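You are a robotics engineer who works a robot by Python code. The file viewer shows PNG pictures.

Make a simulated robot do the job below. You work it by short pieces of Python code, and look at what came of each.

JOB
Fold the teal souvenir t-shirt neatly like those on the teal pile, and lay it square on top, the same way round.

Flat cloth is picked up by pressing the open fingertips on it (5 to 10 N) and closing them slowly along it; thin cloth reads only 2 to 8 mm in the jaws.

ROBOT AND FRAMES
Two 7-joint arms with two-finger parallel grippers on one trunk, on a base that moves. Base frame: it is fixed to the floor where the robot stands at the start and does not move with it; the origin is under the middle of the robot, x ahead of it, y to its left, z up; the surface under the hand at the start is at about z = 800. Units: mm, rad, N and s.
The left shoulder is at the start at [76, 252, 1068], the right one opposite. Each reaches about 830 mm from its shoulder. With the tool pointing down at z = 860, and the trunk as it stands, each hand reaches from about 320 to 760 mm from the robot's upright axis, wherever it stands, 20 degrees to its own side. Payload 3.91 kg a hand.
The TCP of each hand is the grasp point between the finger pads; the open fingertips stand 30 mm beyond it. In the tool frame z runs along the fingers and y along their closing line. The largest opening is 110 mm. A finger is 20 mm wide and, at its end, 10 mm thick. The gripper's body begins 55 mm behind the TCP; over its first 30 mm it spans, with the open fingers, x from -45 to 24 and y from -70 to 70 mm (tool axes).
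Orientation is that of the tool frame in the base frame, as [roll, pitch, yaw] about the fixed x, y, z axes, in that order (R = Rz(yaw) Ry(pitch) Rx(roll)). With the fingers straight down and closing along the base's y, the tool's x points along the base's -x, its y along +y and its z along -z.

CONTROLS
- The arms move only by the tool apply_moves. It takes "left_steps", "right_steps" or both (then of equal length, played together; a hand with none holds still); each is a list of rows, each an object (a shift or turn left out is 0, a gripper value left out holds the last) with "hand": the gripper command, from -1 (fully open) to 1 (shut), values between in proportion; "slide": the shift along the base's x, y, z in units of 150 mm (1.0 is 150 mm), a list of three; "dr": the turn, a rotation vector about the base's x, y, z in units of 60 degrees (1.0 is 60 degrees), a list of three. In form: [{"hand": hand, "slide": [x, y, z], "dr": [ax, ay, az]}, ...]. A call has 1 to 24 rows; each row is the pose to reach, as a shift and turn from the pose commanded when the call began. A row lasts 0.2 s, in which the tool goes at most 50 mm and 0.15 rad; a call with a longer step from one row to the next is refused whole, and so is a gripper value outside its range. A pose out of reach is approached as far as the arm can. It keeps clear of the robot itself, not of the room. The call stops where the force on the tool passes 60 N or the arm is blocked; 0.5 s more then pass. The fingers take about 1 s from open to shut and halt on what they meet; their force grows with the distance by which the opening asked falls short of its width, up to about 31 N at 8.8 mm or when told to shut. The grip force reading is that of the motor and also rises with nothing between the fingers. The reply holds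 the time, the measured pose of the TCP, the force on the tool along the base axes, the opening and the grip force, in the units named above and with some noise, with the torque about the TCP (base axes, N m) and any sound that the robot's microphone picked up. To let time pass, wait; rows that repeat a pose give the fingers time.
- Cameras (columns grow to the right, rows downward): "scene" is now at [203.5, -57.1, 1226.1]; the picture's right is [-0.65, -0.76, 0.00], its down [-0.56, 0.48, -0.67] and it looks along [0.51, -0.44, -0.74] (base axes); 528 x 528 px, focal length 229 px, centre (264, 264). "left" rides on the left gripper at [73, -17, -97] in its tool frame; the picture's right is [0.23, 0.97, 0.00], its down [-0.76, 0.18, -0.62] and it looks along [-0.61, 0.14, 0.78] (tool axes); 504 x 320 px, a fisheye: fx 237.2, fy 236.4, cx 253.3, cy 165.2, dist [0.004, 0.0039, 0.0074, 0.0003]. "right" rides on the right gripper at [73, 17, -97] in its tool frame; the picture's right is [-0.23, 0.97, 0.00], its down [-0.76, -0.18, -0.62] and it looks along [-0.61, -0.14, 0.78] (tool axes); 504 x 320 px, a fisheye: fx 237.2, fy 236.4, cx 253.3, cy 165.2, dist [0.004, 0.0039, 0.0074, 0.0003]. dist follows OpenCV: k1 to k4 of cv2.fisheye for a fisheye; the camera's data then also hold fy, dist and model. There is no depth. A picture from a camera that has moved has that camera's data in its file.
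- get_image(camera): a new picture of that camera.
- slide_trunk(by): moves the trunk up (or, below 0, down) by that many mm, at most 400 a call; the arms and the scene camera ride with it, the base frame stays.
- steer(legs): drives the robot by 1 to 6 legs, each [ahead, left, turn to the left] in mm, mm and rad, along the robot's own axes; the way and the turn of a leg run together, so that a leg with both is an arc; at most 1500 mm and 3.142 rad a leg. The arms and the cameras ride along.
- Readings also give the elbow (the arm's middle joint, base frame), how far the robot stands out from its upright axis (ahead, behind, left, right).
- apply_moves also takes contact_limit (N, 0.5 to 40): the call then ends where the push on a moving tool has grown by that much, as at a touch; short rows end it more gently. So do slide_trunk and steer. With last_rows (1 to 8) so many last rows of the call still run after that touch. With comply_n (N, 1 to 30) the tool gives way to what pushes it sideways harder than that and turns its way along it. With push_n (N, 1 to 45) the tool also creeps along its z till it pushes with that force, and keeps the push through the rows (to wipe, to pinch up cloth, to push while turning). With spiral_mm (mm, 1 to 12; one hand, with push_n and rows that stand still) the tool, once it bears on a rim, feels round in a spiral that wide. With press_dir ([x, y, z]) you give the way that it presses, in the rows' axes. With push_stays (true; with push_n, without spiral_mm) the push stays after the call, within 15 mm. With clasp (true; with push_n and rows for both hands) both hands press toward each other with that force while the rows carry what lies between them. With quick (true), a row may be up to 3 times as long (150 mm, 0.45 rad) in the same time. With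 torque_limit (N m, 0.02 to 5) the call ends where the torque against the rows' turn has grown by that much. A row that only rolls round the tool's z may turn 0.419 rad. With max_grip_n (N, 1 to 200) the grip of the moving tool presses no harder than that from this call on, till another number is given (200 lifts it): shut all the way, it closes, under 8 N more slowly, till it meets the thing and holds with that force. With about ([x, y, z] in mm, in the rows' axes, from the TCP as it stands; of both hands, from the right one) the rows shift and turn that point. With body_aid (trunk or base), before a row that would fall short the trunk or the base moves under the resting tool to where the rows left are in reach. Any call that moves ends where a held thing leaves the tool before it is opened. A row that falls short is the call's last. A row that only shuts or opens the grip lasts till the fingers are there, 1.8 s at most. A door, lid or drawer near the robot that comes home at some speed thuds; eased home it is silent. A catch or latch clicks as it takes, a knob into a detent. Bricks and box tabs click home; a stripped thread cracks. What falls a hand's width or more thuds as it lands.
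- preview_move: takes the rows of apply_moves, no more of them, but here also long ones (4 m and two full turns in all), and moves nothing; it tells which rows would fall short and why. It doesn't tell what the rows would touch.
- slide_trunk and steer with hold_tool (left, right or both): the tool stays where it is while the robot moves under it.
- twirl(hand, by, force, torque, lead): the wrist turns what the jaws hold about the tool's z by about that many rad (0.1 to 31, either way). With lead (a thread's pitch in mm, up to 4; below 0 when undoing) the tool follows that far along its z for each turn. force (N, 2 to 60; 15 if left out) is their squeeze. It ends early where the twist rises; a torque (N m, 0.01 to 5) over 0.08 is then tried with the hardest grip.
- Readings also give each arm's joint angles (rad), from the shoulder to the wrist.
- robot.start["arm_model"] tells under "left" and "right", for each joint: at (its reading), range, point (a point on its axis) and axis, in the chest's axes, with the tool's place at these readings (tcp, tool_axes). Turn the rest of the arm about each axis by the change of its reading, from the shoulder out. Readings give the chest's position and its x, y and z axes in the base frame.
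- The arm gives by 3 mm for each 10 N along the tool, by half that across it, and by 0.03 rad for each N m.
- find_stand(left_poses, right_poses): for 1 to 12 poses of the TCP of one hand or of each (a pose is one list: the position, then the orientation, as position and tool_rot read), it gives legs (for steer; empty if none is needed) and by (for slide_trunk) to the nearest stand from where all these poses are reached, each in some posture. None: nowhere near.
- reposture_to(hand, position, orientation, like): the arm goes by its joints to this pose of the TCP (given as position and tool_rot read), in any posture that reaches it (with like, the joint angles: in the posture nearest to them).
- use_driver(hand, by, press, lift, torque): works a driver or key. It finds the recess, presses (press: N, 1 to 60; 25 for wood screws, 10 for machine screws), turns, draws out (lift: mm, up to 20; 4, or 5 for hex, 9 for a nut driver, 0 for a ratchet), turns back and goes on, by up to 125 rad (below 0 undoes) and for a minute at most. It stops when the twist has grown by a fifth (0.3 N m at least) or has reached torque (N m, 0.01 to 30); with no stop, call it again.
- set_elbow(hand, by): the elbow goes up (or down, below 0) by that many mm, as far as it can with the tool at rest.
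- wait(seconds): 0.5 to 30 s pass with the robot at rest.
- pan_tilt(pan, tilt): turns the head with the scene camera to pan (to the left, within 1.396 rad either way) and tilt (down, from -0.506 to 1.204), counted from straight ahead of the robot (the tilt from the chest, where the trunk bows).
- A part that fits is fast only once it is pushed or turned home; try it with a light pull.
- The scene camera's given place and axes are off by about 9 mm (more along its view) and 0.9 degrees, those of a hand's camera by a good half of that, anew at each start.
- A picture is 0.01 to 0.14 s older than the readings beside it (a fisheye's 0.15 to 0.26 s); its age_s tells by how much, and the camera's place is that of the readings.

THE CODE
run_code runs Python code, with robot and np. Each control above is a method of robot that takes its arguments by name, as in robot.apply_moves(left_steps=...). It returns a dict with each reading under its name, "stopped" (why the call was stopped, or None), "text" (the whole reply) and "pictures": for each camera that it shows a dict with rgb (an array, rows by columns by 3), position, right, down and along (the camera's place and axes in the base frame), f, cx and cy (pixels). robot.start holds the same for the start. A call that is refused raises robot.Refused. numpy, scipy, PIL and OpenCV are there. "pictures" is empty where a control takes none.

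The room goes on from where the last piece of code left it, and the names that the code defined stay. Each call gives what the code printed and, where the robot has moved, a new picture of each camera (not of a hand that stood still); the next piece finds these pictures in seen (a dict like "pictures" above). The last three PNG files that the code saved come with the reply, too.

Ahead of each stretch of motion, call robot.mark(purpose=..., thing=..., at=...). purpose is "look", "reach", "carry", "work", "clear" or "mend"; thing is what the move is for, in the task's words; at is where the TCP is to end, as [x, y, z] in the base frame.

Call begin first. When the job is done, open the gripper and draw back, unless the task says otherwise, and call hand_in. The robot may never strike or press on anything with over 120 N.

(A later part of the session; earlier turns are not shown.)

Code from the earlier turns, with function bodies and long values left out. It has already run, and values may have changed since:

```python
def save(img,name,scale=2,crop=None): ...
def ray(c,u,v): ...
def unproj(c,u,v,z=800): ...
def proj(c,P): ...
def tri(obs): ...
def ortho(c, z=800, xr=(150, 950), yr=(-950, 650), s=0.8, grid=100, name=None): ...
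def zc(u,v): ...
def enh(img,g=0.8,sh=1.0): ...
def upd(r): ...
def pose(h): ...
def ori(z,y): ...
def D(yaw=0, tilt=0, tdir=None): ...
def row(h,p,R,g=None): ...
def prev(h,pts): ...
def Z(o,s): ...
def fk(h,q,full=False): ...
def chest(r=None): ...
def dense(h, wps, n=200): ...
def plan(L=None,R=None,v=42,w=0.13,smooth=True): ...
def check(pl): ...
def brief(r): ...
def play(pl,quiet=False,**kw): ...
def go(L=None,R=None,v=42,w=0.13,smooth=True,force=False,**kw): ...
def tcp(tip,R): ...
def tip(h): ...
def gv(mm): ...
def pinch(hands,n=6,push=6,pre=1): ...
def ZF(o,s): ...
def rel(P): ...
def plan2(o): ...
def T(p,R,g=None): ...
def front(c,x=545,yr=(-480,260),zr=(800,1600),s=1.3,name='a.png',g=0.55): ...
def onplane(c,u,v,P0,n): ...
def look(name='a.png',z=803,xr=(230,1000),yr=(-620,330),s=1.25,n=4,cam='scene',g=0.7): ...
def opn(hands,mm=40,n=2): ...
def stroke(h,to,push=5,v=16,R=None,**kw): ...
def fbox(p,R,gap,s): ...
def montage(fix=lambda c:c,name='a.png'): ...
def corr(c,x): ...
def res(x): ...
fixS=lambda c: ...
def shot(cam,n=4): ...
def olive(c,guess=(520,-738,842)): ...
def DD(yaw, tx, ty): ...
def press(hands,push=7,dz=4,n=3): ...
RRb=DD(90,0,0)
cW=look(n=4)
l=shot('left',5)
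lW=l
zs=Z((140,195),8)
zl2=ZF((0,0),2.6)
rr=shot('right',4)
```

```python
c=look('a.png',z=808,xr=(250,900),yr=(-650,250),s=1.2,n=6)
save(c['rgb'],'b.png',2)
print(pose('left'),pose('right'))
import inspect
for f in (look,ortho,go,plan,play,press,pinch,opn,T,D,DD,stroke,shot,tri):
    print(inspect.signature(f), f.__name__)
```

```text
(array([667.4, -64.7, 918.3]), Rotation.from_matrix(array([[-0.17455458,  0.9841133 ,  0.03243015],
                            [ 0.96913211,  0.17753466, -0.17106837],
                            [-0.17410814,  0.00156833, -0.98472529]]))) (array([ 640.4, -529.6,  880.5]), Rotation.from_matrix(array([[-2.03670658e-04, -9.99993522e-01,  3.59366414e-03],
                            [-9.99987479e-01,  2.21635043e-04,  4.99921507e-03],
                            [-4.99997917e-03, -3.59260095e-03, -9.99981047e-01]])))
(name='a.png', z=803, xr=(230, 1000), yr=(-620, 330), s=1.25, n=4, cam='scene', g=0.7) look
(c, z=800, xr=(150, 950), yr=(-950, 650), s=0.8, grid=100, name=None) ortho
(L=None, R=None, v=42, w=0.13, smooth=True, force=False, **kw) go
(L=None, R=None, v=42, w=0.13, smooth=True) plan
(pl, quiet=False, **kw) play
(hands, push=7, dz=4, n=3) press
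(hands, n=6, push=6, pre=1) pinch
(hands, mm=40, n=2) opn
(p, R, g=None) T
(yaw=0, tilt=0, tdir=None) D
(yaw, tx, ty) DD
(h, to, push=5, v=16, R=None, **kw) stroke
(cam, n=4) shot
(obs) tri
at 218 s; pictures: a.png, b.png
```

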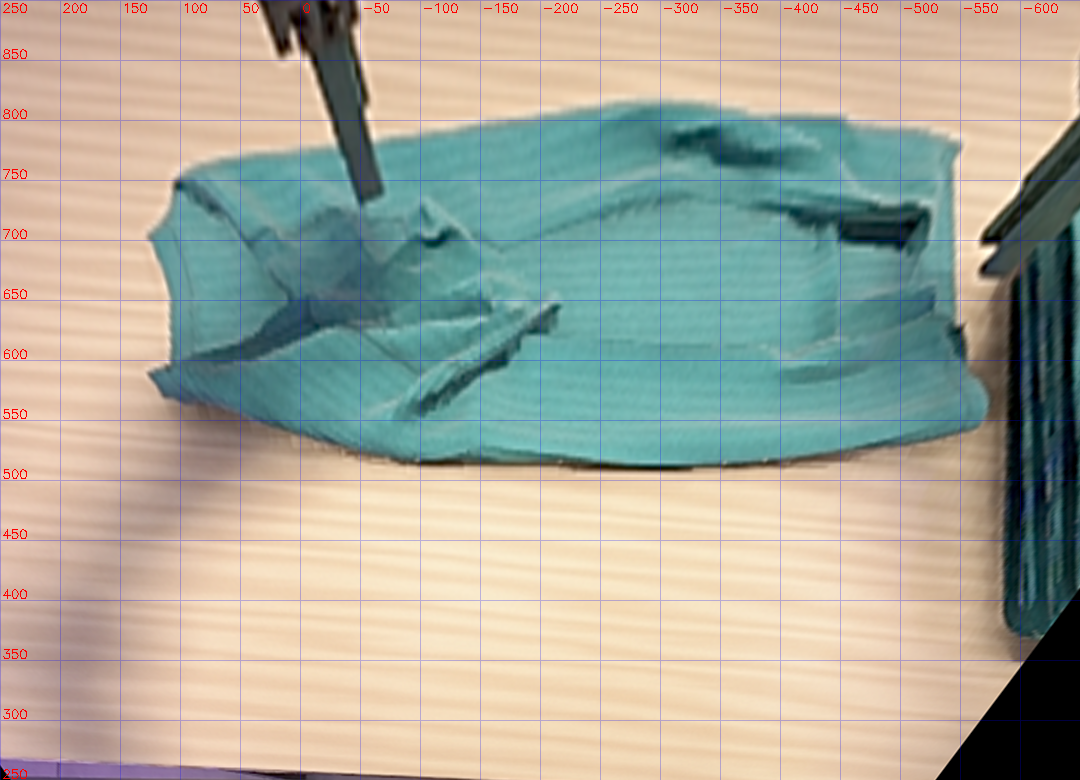

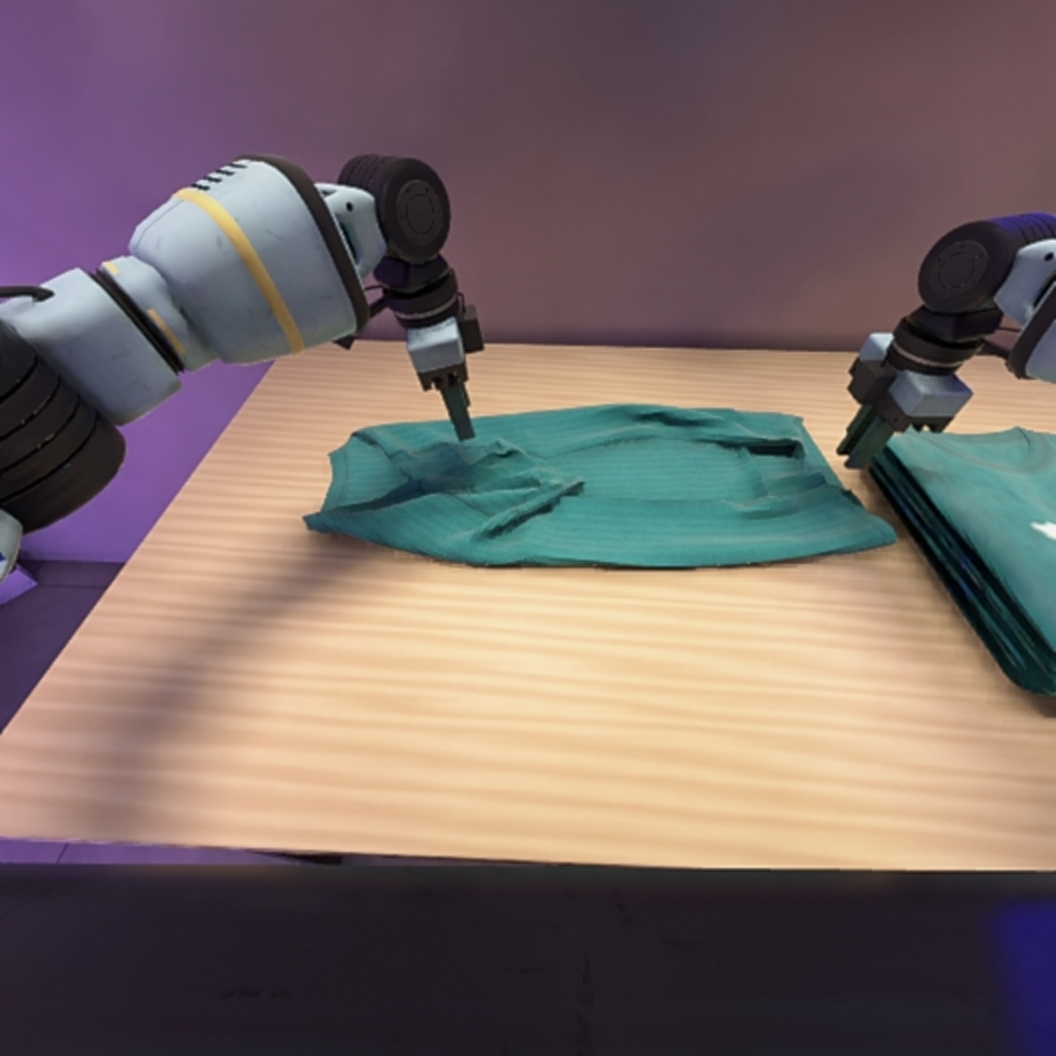

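```python
cl=shot('left',6); cr=shot('right',6)
save(enh(cl['rgb'],0.7,1),'a.png',2.4); save(enh(cr['rgb'],0.7,1),'b.png',2.4)
save(enh(c['rgb'],0.7,1),'c.png',4,(140,180,470,300))
```

```text
at 218 s; pictures: a.png, b.png, c.png
```

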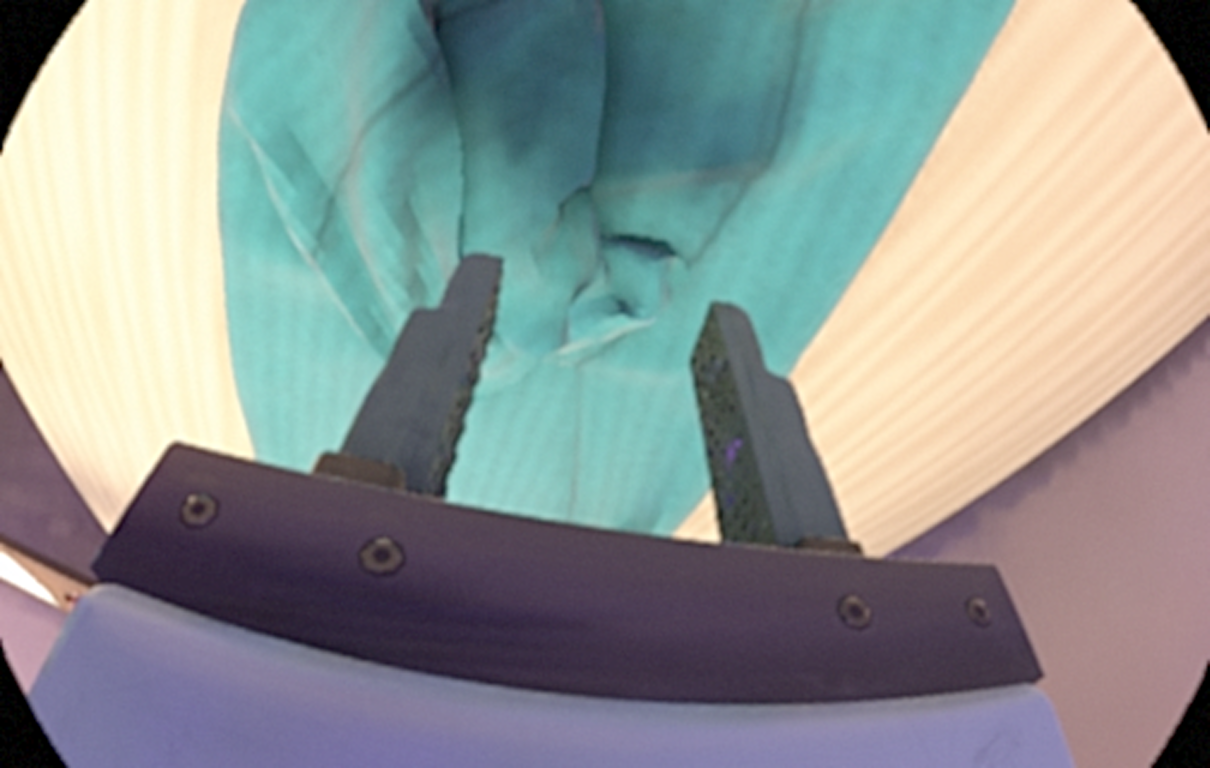

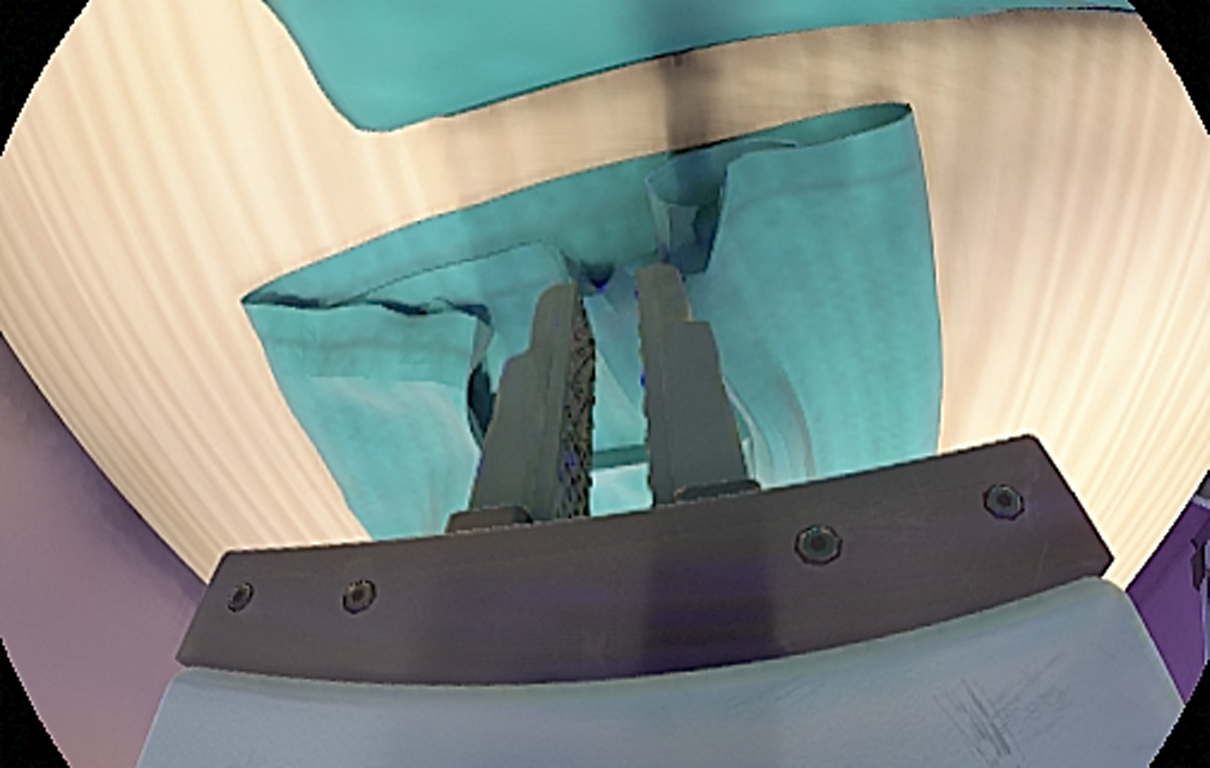

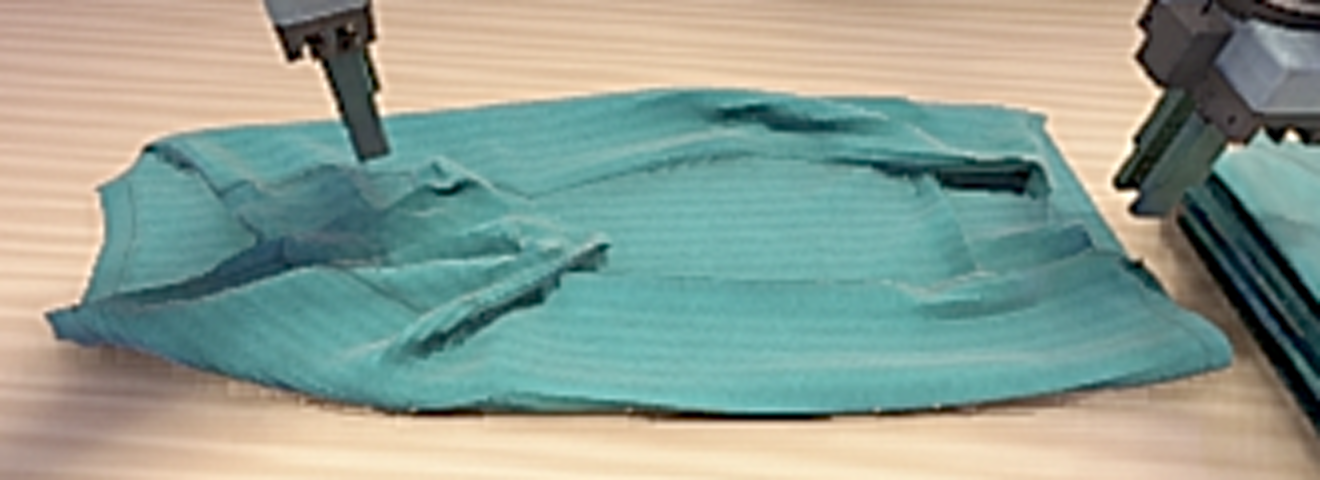

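```python
print(tri([(c,140+1135/4,180+261/4),(cr,648/2.4,180/2.4)]))
print(tri([(c,140+1145/4,180+268/4),(cr,728/2.4,160/2.4)]))
print(tri([(c,140+1088/4,180+226/4),(cr,597/2.4,262/2.4)]))
print(tri([(c,140+437/4,180+160/4),(cl,680/2.4,258/2.4)]))
print(tri([(c,140+437/4,180+160/4),(cl,655/2.4,320/2.4)]))
save(enh(cr['rgb'],0.6,1),'a.png',7,(220,40,360,200))
save(enh(cl['rgb'],0.7,1),'b.png',6,(150,40,340,190))
for RL in (D(-80,10),DD(-80,10,-10),DD(-80,15,-10),DD(-90,15,-5)):
    print(check(plan(L=[T([692,-100,850],RL),T([692,-100,820],RL)]))[:200])
```

```text
(array([ 624.4, -549. ,  808.5]), array([1.9, 1.9]))
(array([ 605.3, -548.6,  816.4]), array([8.5, 8.5]))
(array([ 647. , -526.7,  815.1]), array([3.9, 3.9]))
(array([711.4, -99. , 813. ]), array([10., 10.]))
(array([ 701.2, -107.3,  832.1]), array([1., 1.]))
3 rows: every row is in reach
3 rows: every row is in reach
3 rows: every row is in reach
4 rows: every row is in reach
at 218 s; pictures: scene, a.png, b.png
```

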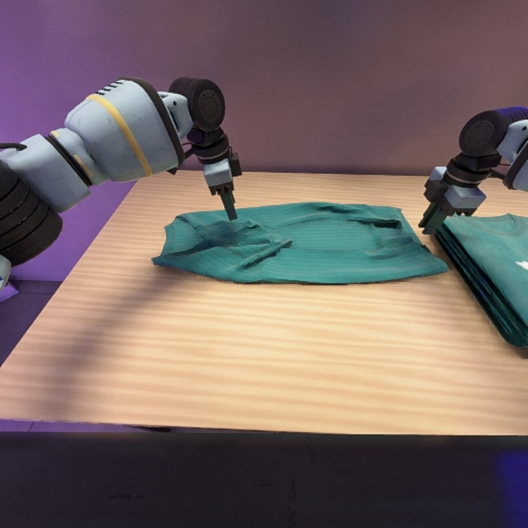

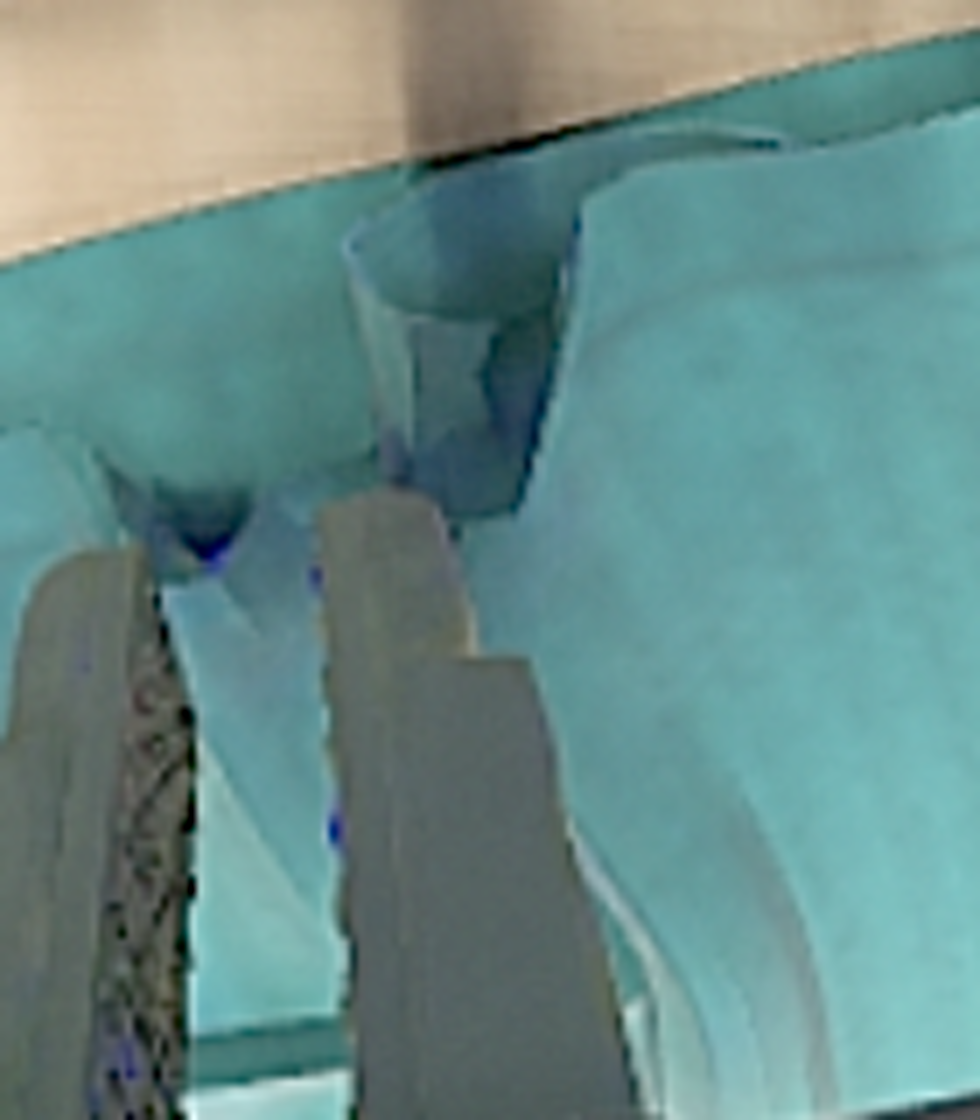

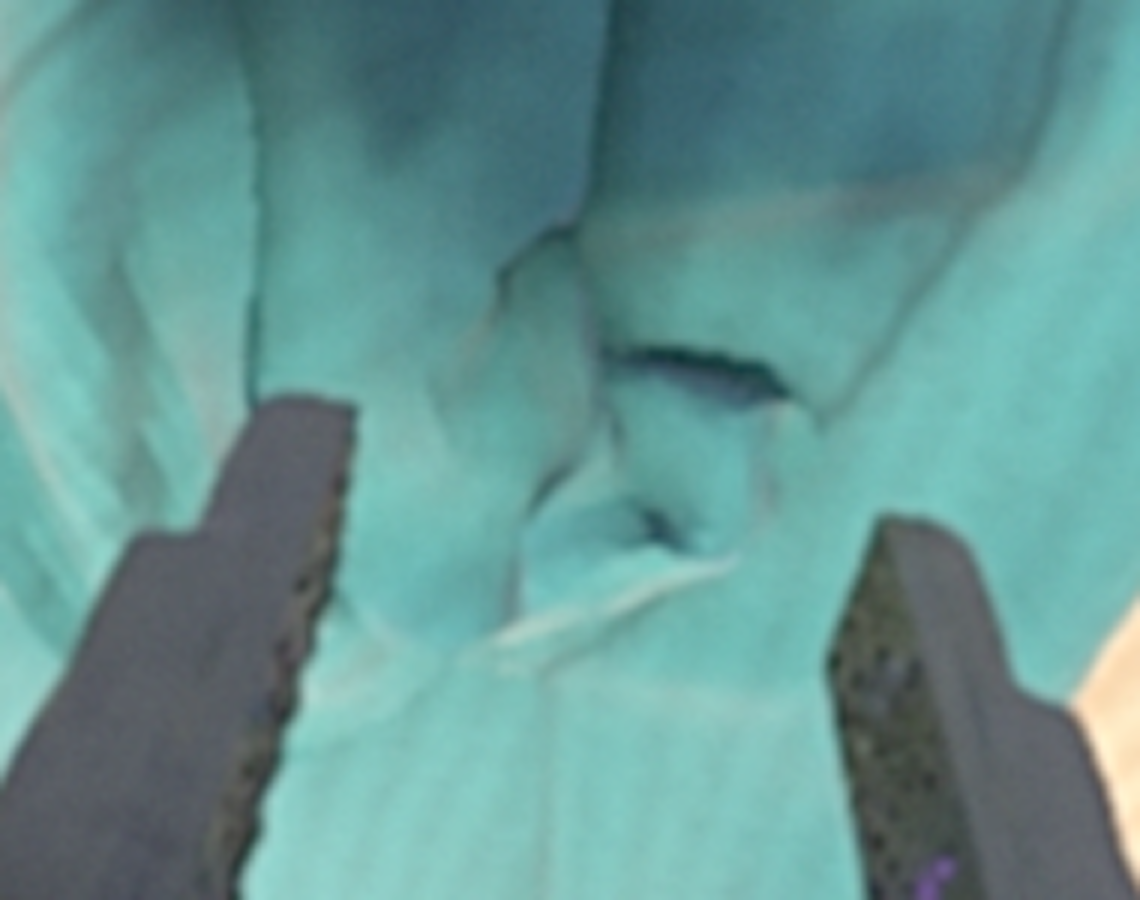

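```python
robot.mark(purpose='mend',thing='near flap of the teal t-shirt',at=[690,-98,851])
RL=DD(-85,3,-10); RR=D(90,0)
r=go(L=[T([690,-100,850],RL,gv(46)),T([692,-103,822],RL,gv(46))],
     R=[T([612,-537,835],RR,gv(38)),T([611,-538,808],RR,gv(38))],v=22)
cl=shot('left',4); cr=shot('right',4); c=shot('scene',4)
save(enh(cl['rgb'],0.7,1),'a.png',2.2); save(enh(cr['rgb'],0.7,1),'b.png',2.2)
save(enh(c['rgb'],0.7,1),'c.png',4,(140,180,470,300))
```

```text
t 219.6 stopped: None chest [68.3, -140.5, 1069.8] ["left joints allow a turn about the tool's z of: [2.094, -3.84]", "right joints allow a turn about the tool's z of: [4.189, -1.745]"]
left: p=[690.3, -98.4, 850.7] z=[ 0.05 -0.17 -0.98] y=[1.   0.08 0.03] F=[-0.1, 0.1, 0.0] gap=47.0 gf=0.1 q=[2.06, 0.06, -1.44, 0.71, 1.54, -1.44, -0.84] el=[420.0, 99.0, 1036.0]
right: p=[611.0, -537.6, 837.9] z=[ 0.  0. -1.] y=[-1.  0. -0.] F=[0.3, 0.0, 0.4] gap=38.4 gf=0.2 q=[-0.85, 2.29, 1.21, 1.29, 1.74, -1.36, -1.18] el=[321.0, -627.0, 1086.0]
at 220 s; pictures: scene, right, left, a.png, b.png, c.png
```

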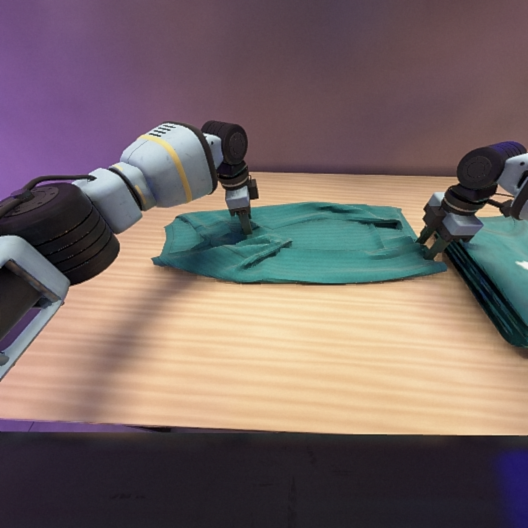

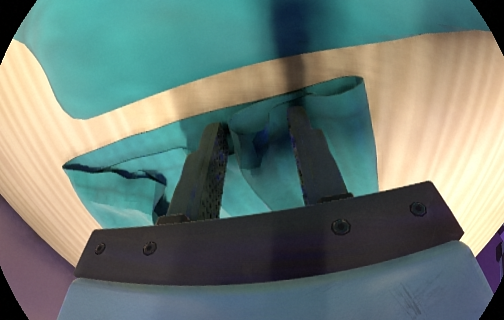

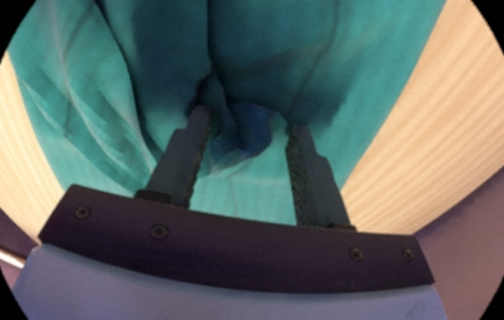

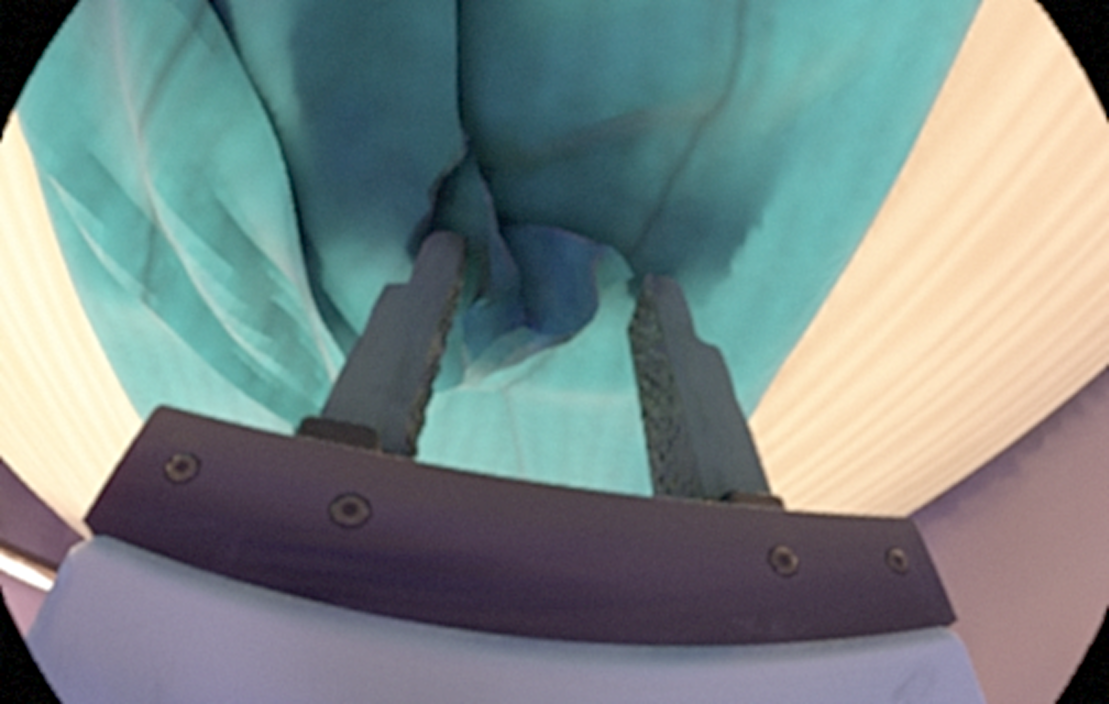

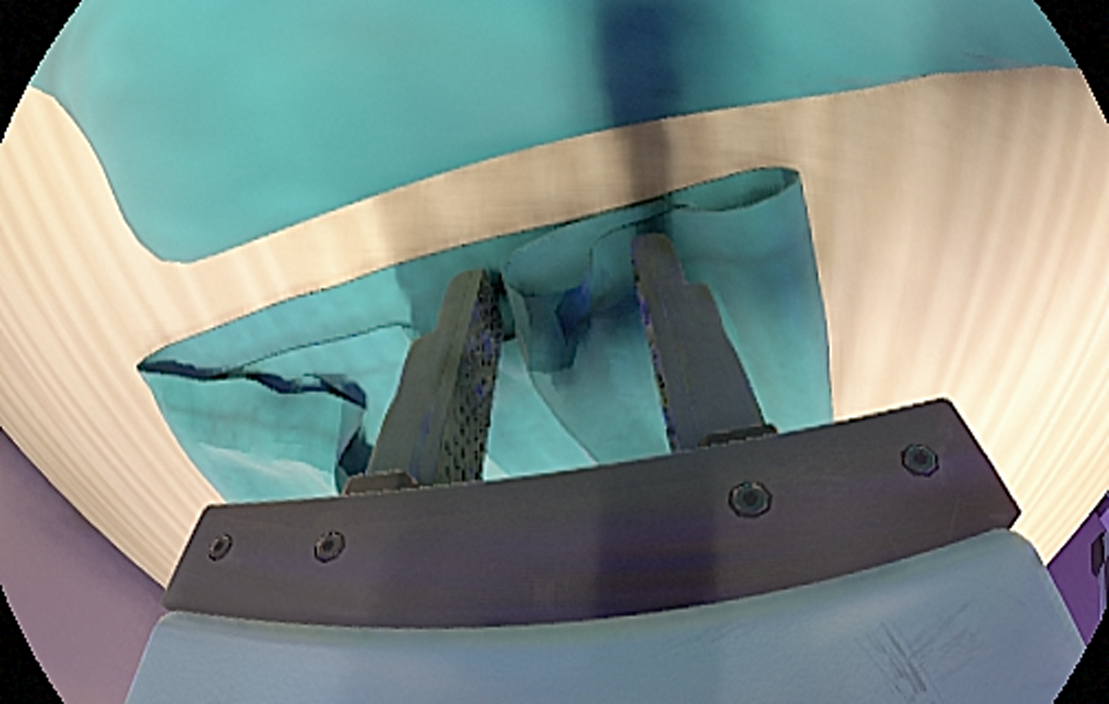

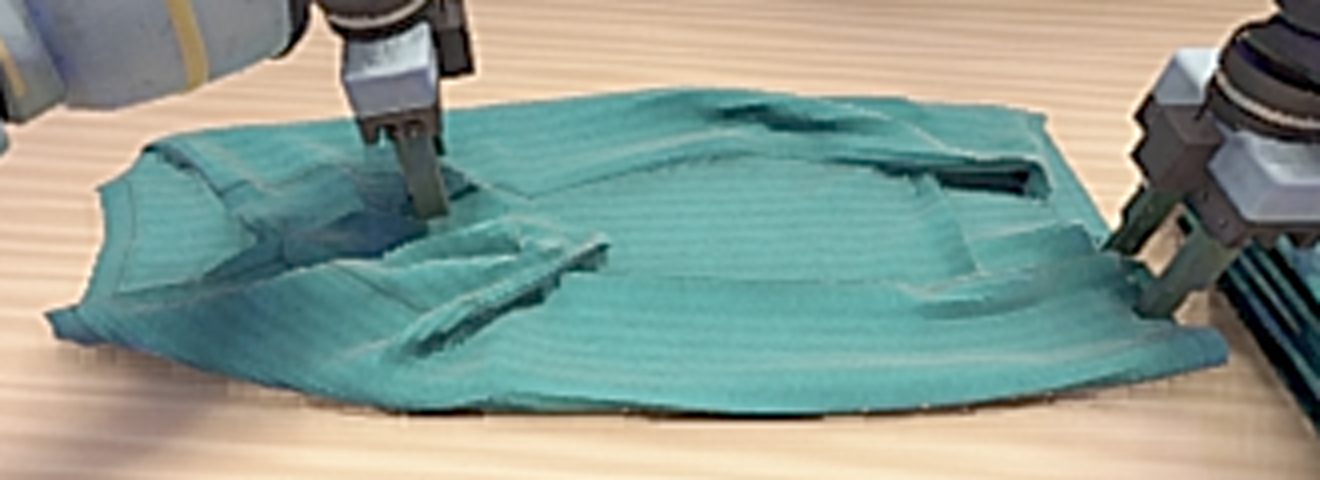

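```python
r=pinch(['left','right'],n=5,push=None,pre=0)
r=go(L=[T([680,-92,850],RL),T([650,-70,895],DD(-85,0,-5))],
     R=[T([607,-538,822],RR),T([592,-535,845],RR)],v=30)
cl=shot('left',4); cr=shot('right',4); c=shot('scene',4)
save(enh(cl['rgb'],0.7,1),'a.png',2.2); save(enh(cr['rgb'],0.7,1),'b.png',2.2)
save(enh(c['rgb'],0.7,1),'c.png',4,(140,160,470,300))
```

```text
t 226.6 stopped: None chest [68.3, -140.5, 1069.8] ["left joints allow a turn about the tool's z of: [2.094, -3.84]", "right joints allow a turn about the tool's z of: [4.189, -1.745]"]
left: p=[689.8, -98.2, 851.2] z=[ 0.05 -0.17 -0.98] y=[1.   0.08 0.03] F=[-0.5, 0.0, 0.2] gap=4.3 gf=21.2 q=[2.06, 0.06, -1.44, 0.72, 1.54, -1.44, -0.84] el=[420.0, 99.0, 1036.0]
right: p=[611.4, -537.1, 837.9] z=[ 0.   -0.01 -1.  ] y=[-1.  0. -0.] F=[0.0, 0.0, 0.7] gap=3.4 gf=28.5 q=[-0.85, 2.29, 1.2, 1.29, 1.74, -1.36, -1.17] el=[322.0, -625.0, 1086.0]
t 227.8 stopped: None chest [68.2, -140.4, 1069.9] ["left joints allow a turn about the tool's z of: [2.269, -3.665]", "right joints allow a turn about the tool's z of: [4.189, -1.745]"]
left: p=[650.1, -66.9, 925.0] z=[ 0.   -0.09 -1.  ] y=[ 1.    0.09 -0.  ] F=[-0.1, 0.2, 0.2] gap=4.2 gf=21.2 q=[2.18, 0.21, -1.46, 1.02, 1.6, -1.63, -0.66] el=[418.0, 150.0, 1077.0]
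right: p=[592.1, -535.1, 875.1] z=[-0.  0. -1.] y=[-1.  0.  0.] F=[0.4, 0.1, 0.3] gap=3.4 gf=28.1 q=[-0.78, 2.23, 1.24, 1.4, 1.73, -1.45, -1.13] el=[305.0, -640.0, 1099.0]
at 228 s; pictures: scene, right, left, a.png, b.png, c.png
```

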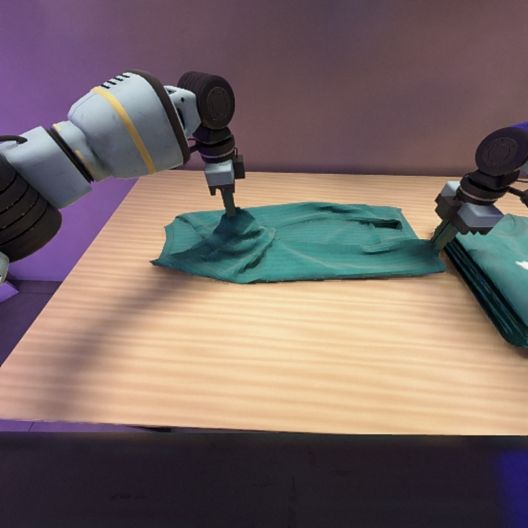

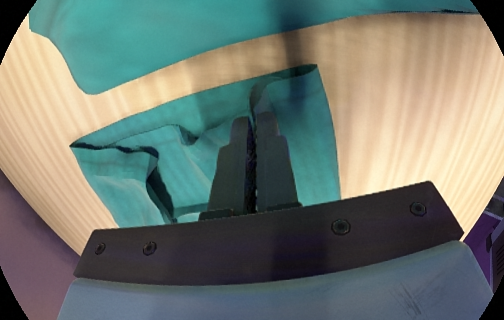

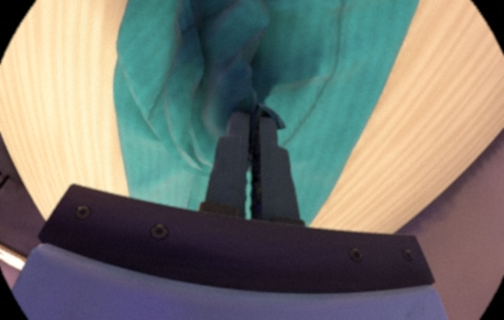

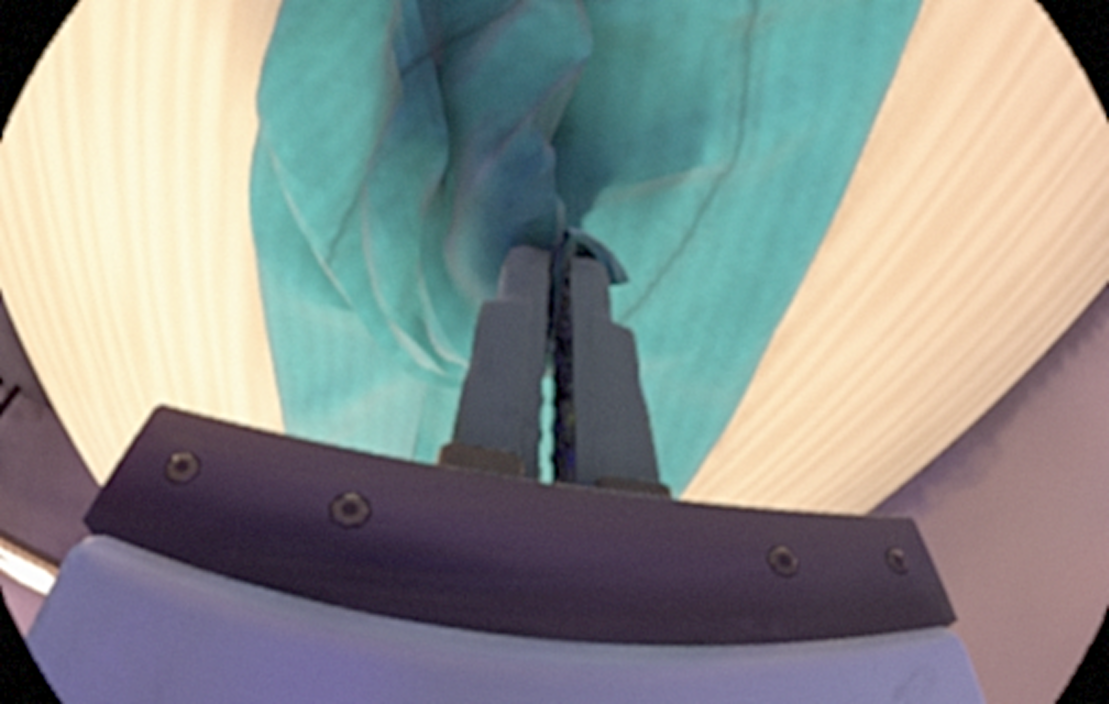

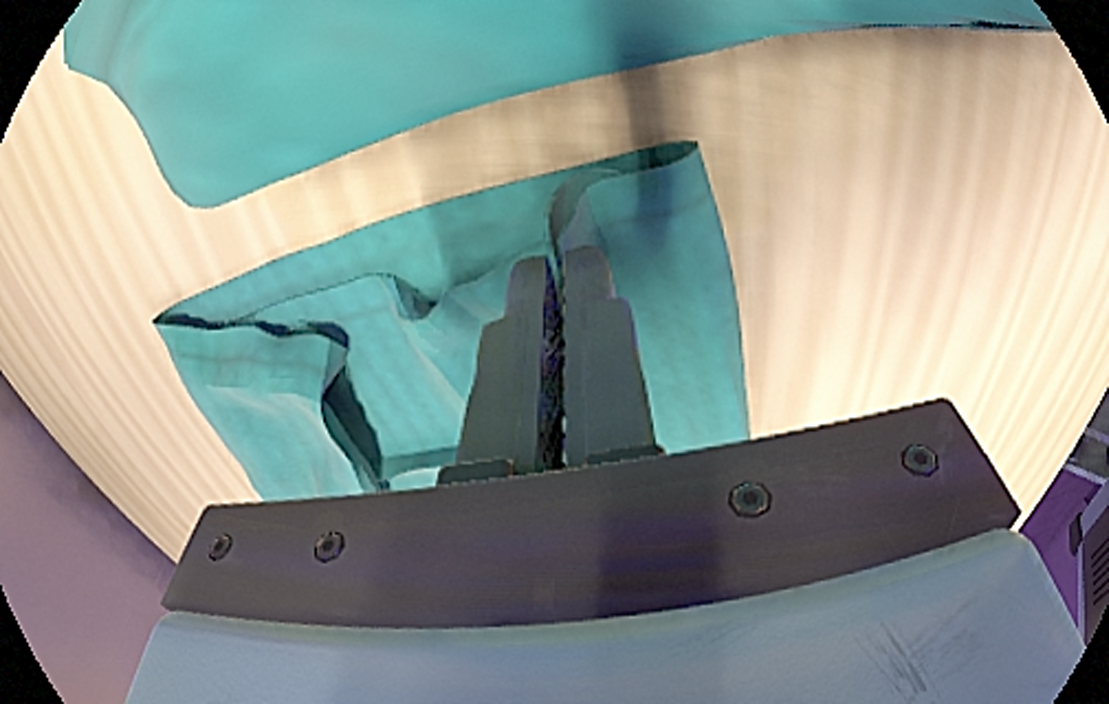

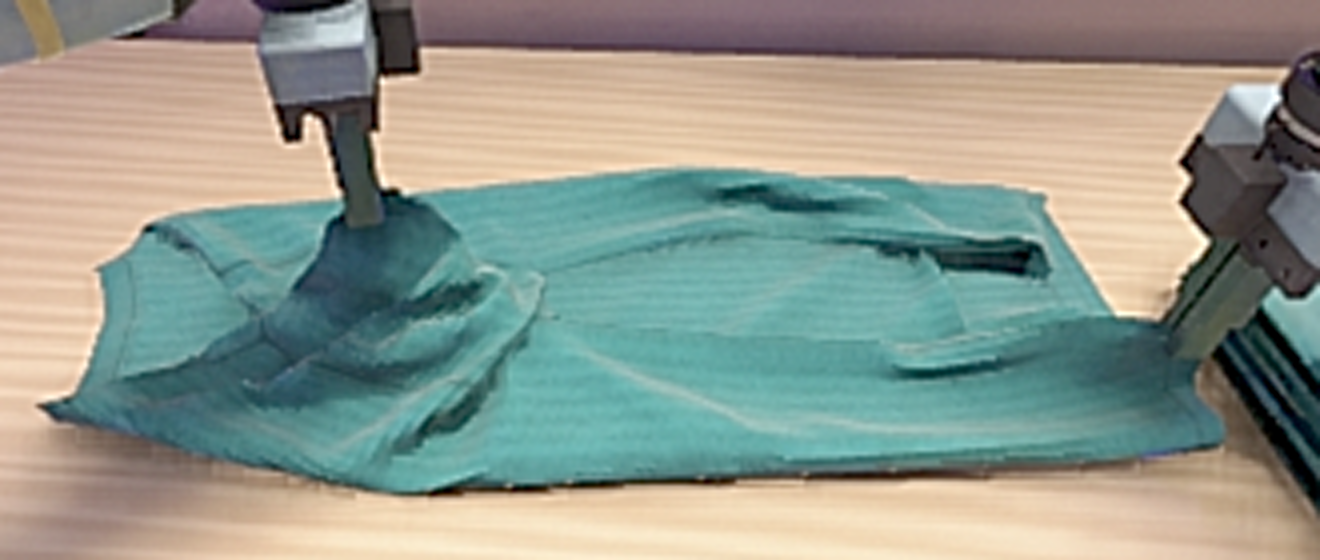

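```python
robot.mark(purpose='mend',thing='near flap of the teal t-shirt',at=[326,-72,856])
RL0=D(-85,0)
L=[T([580,-45,940],RL0),T([490,-38,952],RL0),T([392,-50,900],DD(-85,-8,0)),T([330,-70,832],DD(-85,-12,0))]
R=[T([568,-533,866],RR),T([538,-532,876],RR),T([500,-532,864],RR),T([472,-532,842],RR)]
print(check(plan(L=L,R=R,v=36)))
```

```text
11 rows: every row is in reach
at 228 s; pictures: scene
```

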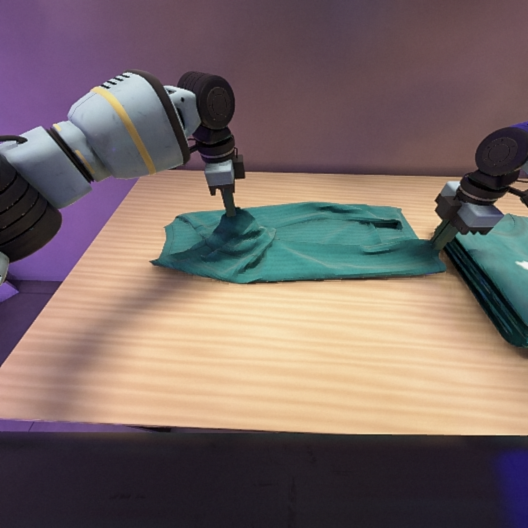

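```python
r=go(L=L,R=R,v=34)
cl=shot('left',4); cr=shot('right',4)
c=look('a.png',z=806,xr=(250,900),yr=(-650,250),s=1.2,n=4)
save(enh(cl['rgb'],0.7,1),'b.png',2.2)
save(enh(c['rgb'],0.7,1),'c.png',3.4,(100,180,480,420))
```

```text
t 231.3 stopped: None chest [68.2, -140.5, 1070.1] ["left joints allow a turn about the tool's z of: [3.142, -2.793]", "right joints allow a turn about the tool's z of: [3.84, -2.094]"]
left: p=[336.1, -70.6, 861.0] z=[-0.21  0.   -0.98] y=[ 0.98  0.08 -0.21] F=[0.6, 0.0, 0.3] gap=4.2 gf=21.3 q=[2.05, 0.48, -1.52, 2.21, 1.72, -1.59, 0.26] el=[395.0, 236.0, 1033.0]
right: p=[472.0, -532.3, 871.9] z=[-0.01 -0.   -1.  ] y=[-1.    0.    0.01] F=[0.4, 0.2, 0.2] gap=3.4 gf=28.2 q=[-0.67, 1.91, 1.18, 1.93, 1.65, -1.46, -0.9] el=[215.0, -698.0, 1094.0]
at 234 s; pictures: scene, right, left, a.png, b.png, c.png
```

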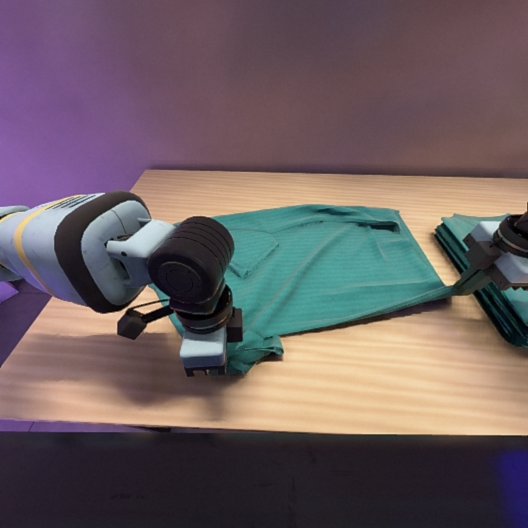

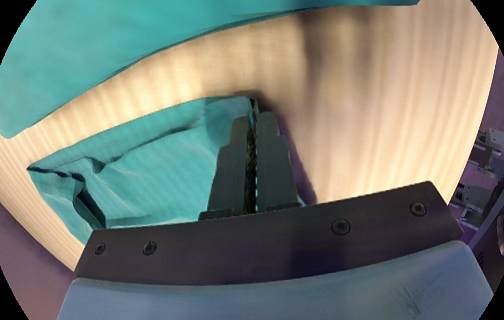

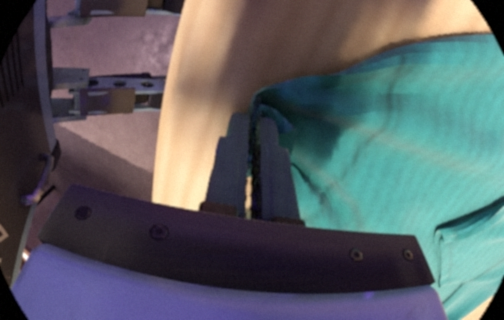

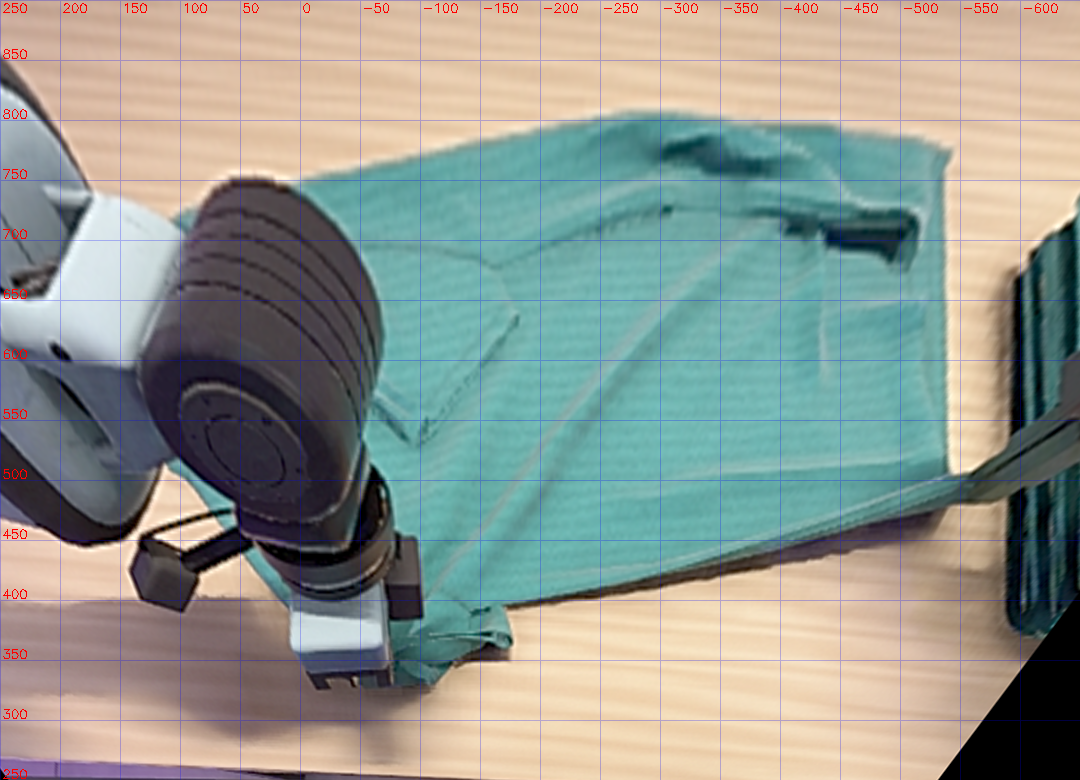

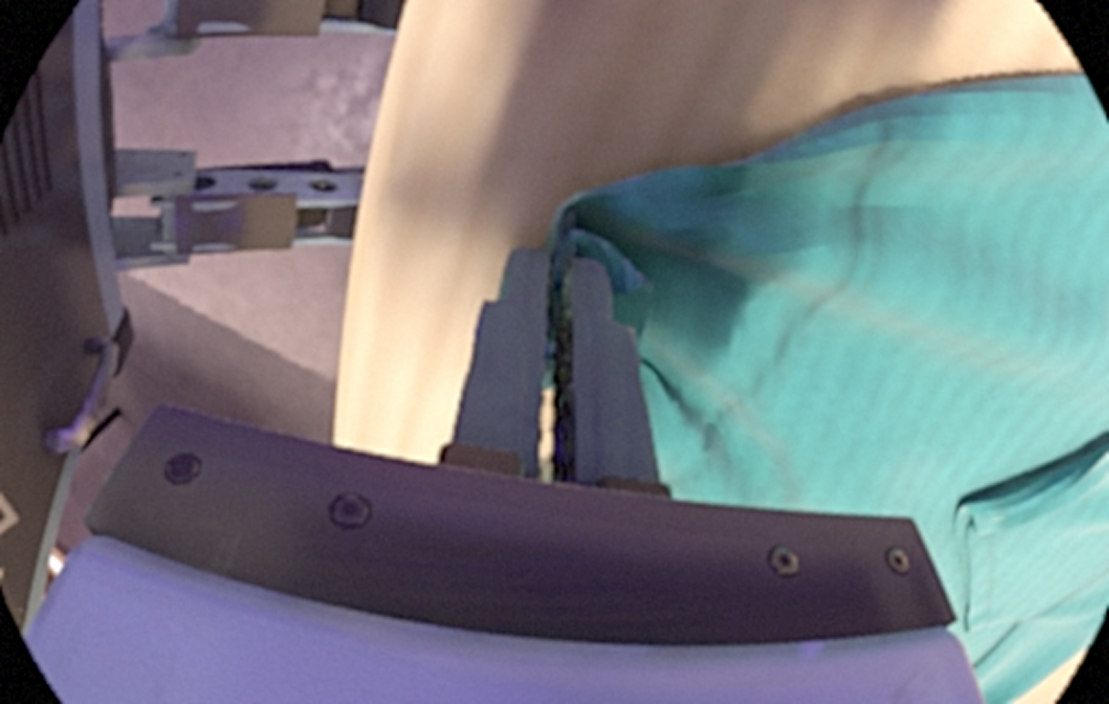

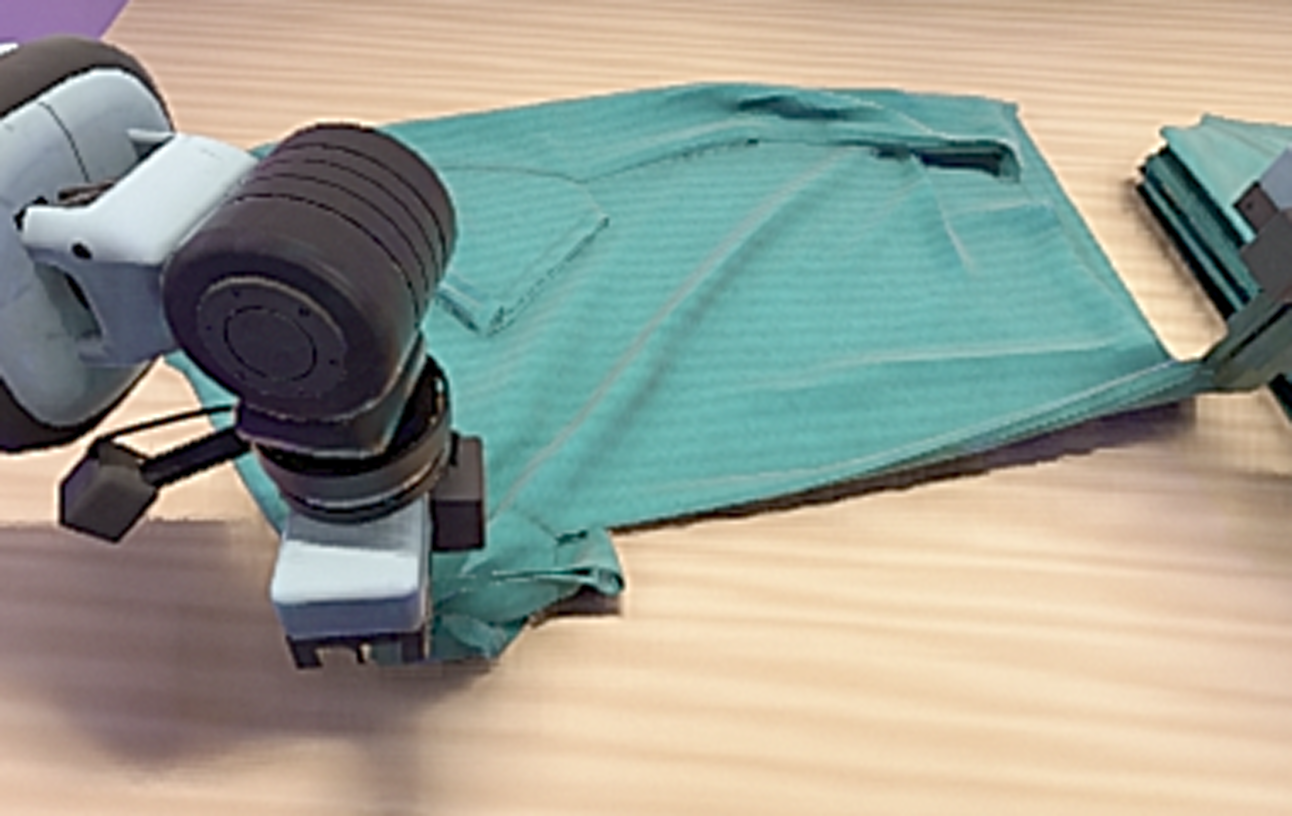

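```python
robot.mark(purpose='mend',thing='near sleeve of the teal t-shirt',at=[350,-60,915])
r=go(L=[T([330,-70,826],DD(-85,-12,0),gv(20)),T([326,-66,830],DD(-85,-12,0),gv(34)),T([335,-62,860],DD(-80,-5,-8),gv(34)),T([350,-70,890],DD(-70,0,-15),gv(34))],v=20)
cl=shot('left',4); cr=shot('right',4)
c=look('a.png',z=806,xr=(250,900),yr=(-650,250),s=1.2,n=4)
save(enh(cl['rgb'],0.7,1),'b.png',2.2)
ortho(cl,806,(250,600),(-300,150),2.2,50,'c.png')
```

```text
t 234.9 stopped: None chest [68.4, -140.4, 1069.6] ["left joints allow a turn about the tool's z of: [3.491, -2.443]"]
left: p=[350.8, -62.1, 919.3] z=[-0.   -0.27 -0.96] y=[ 0.94  0.33 -0.09] F=[0.0, -0.1, -0.1] gap=34.2 gf=0.0 q=[2.11, 0.67, -1.38, 2.38, 1.65, -1.44, 0.5] el=[367.0, 293.0, 1057.0]
right: p=[472.0, -532.2, 871.8] z=[ 0. -0. -1.] y=[-1.  0. -0.] F=[0.2, 0.4, 0.2] gap=3.4 gf=28.0 q=[-0.67, 1.91, 1.18, 1.94, 1.64, -1.46, -0.9] el=[213.0, -699.0, 1093.0]
at 236 s; pictures: scene, left, a.png, b.png, c.png
```

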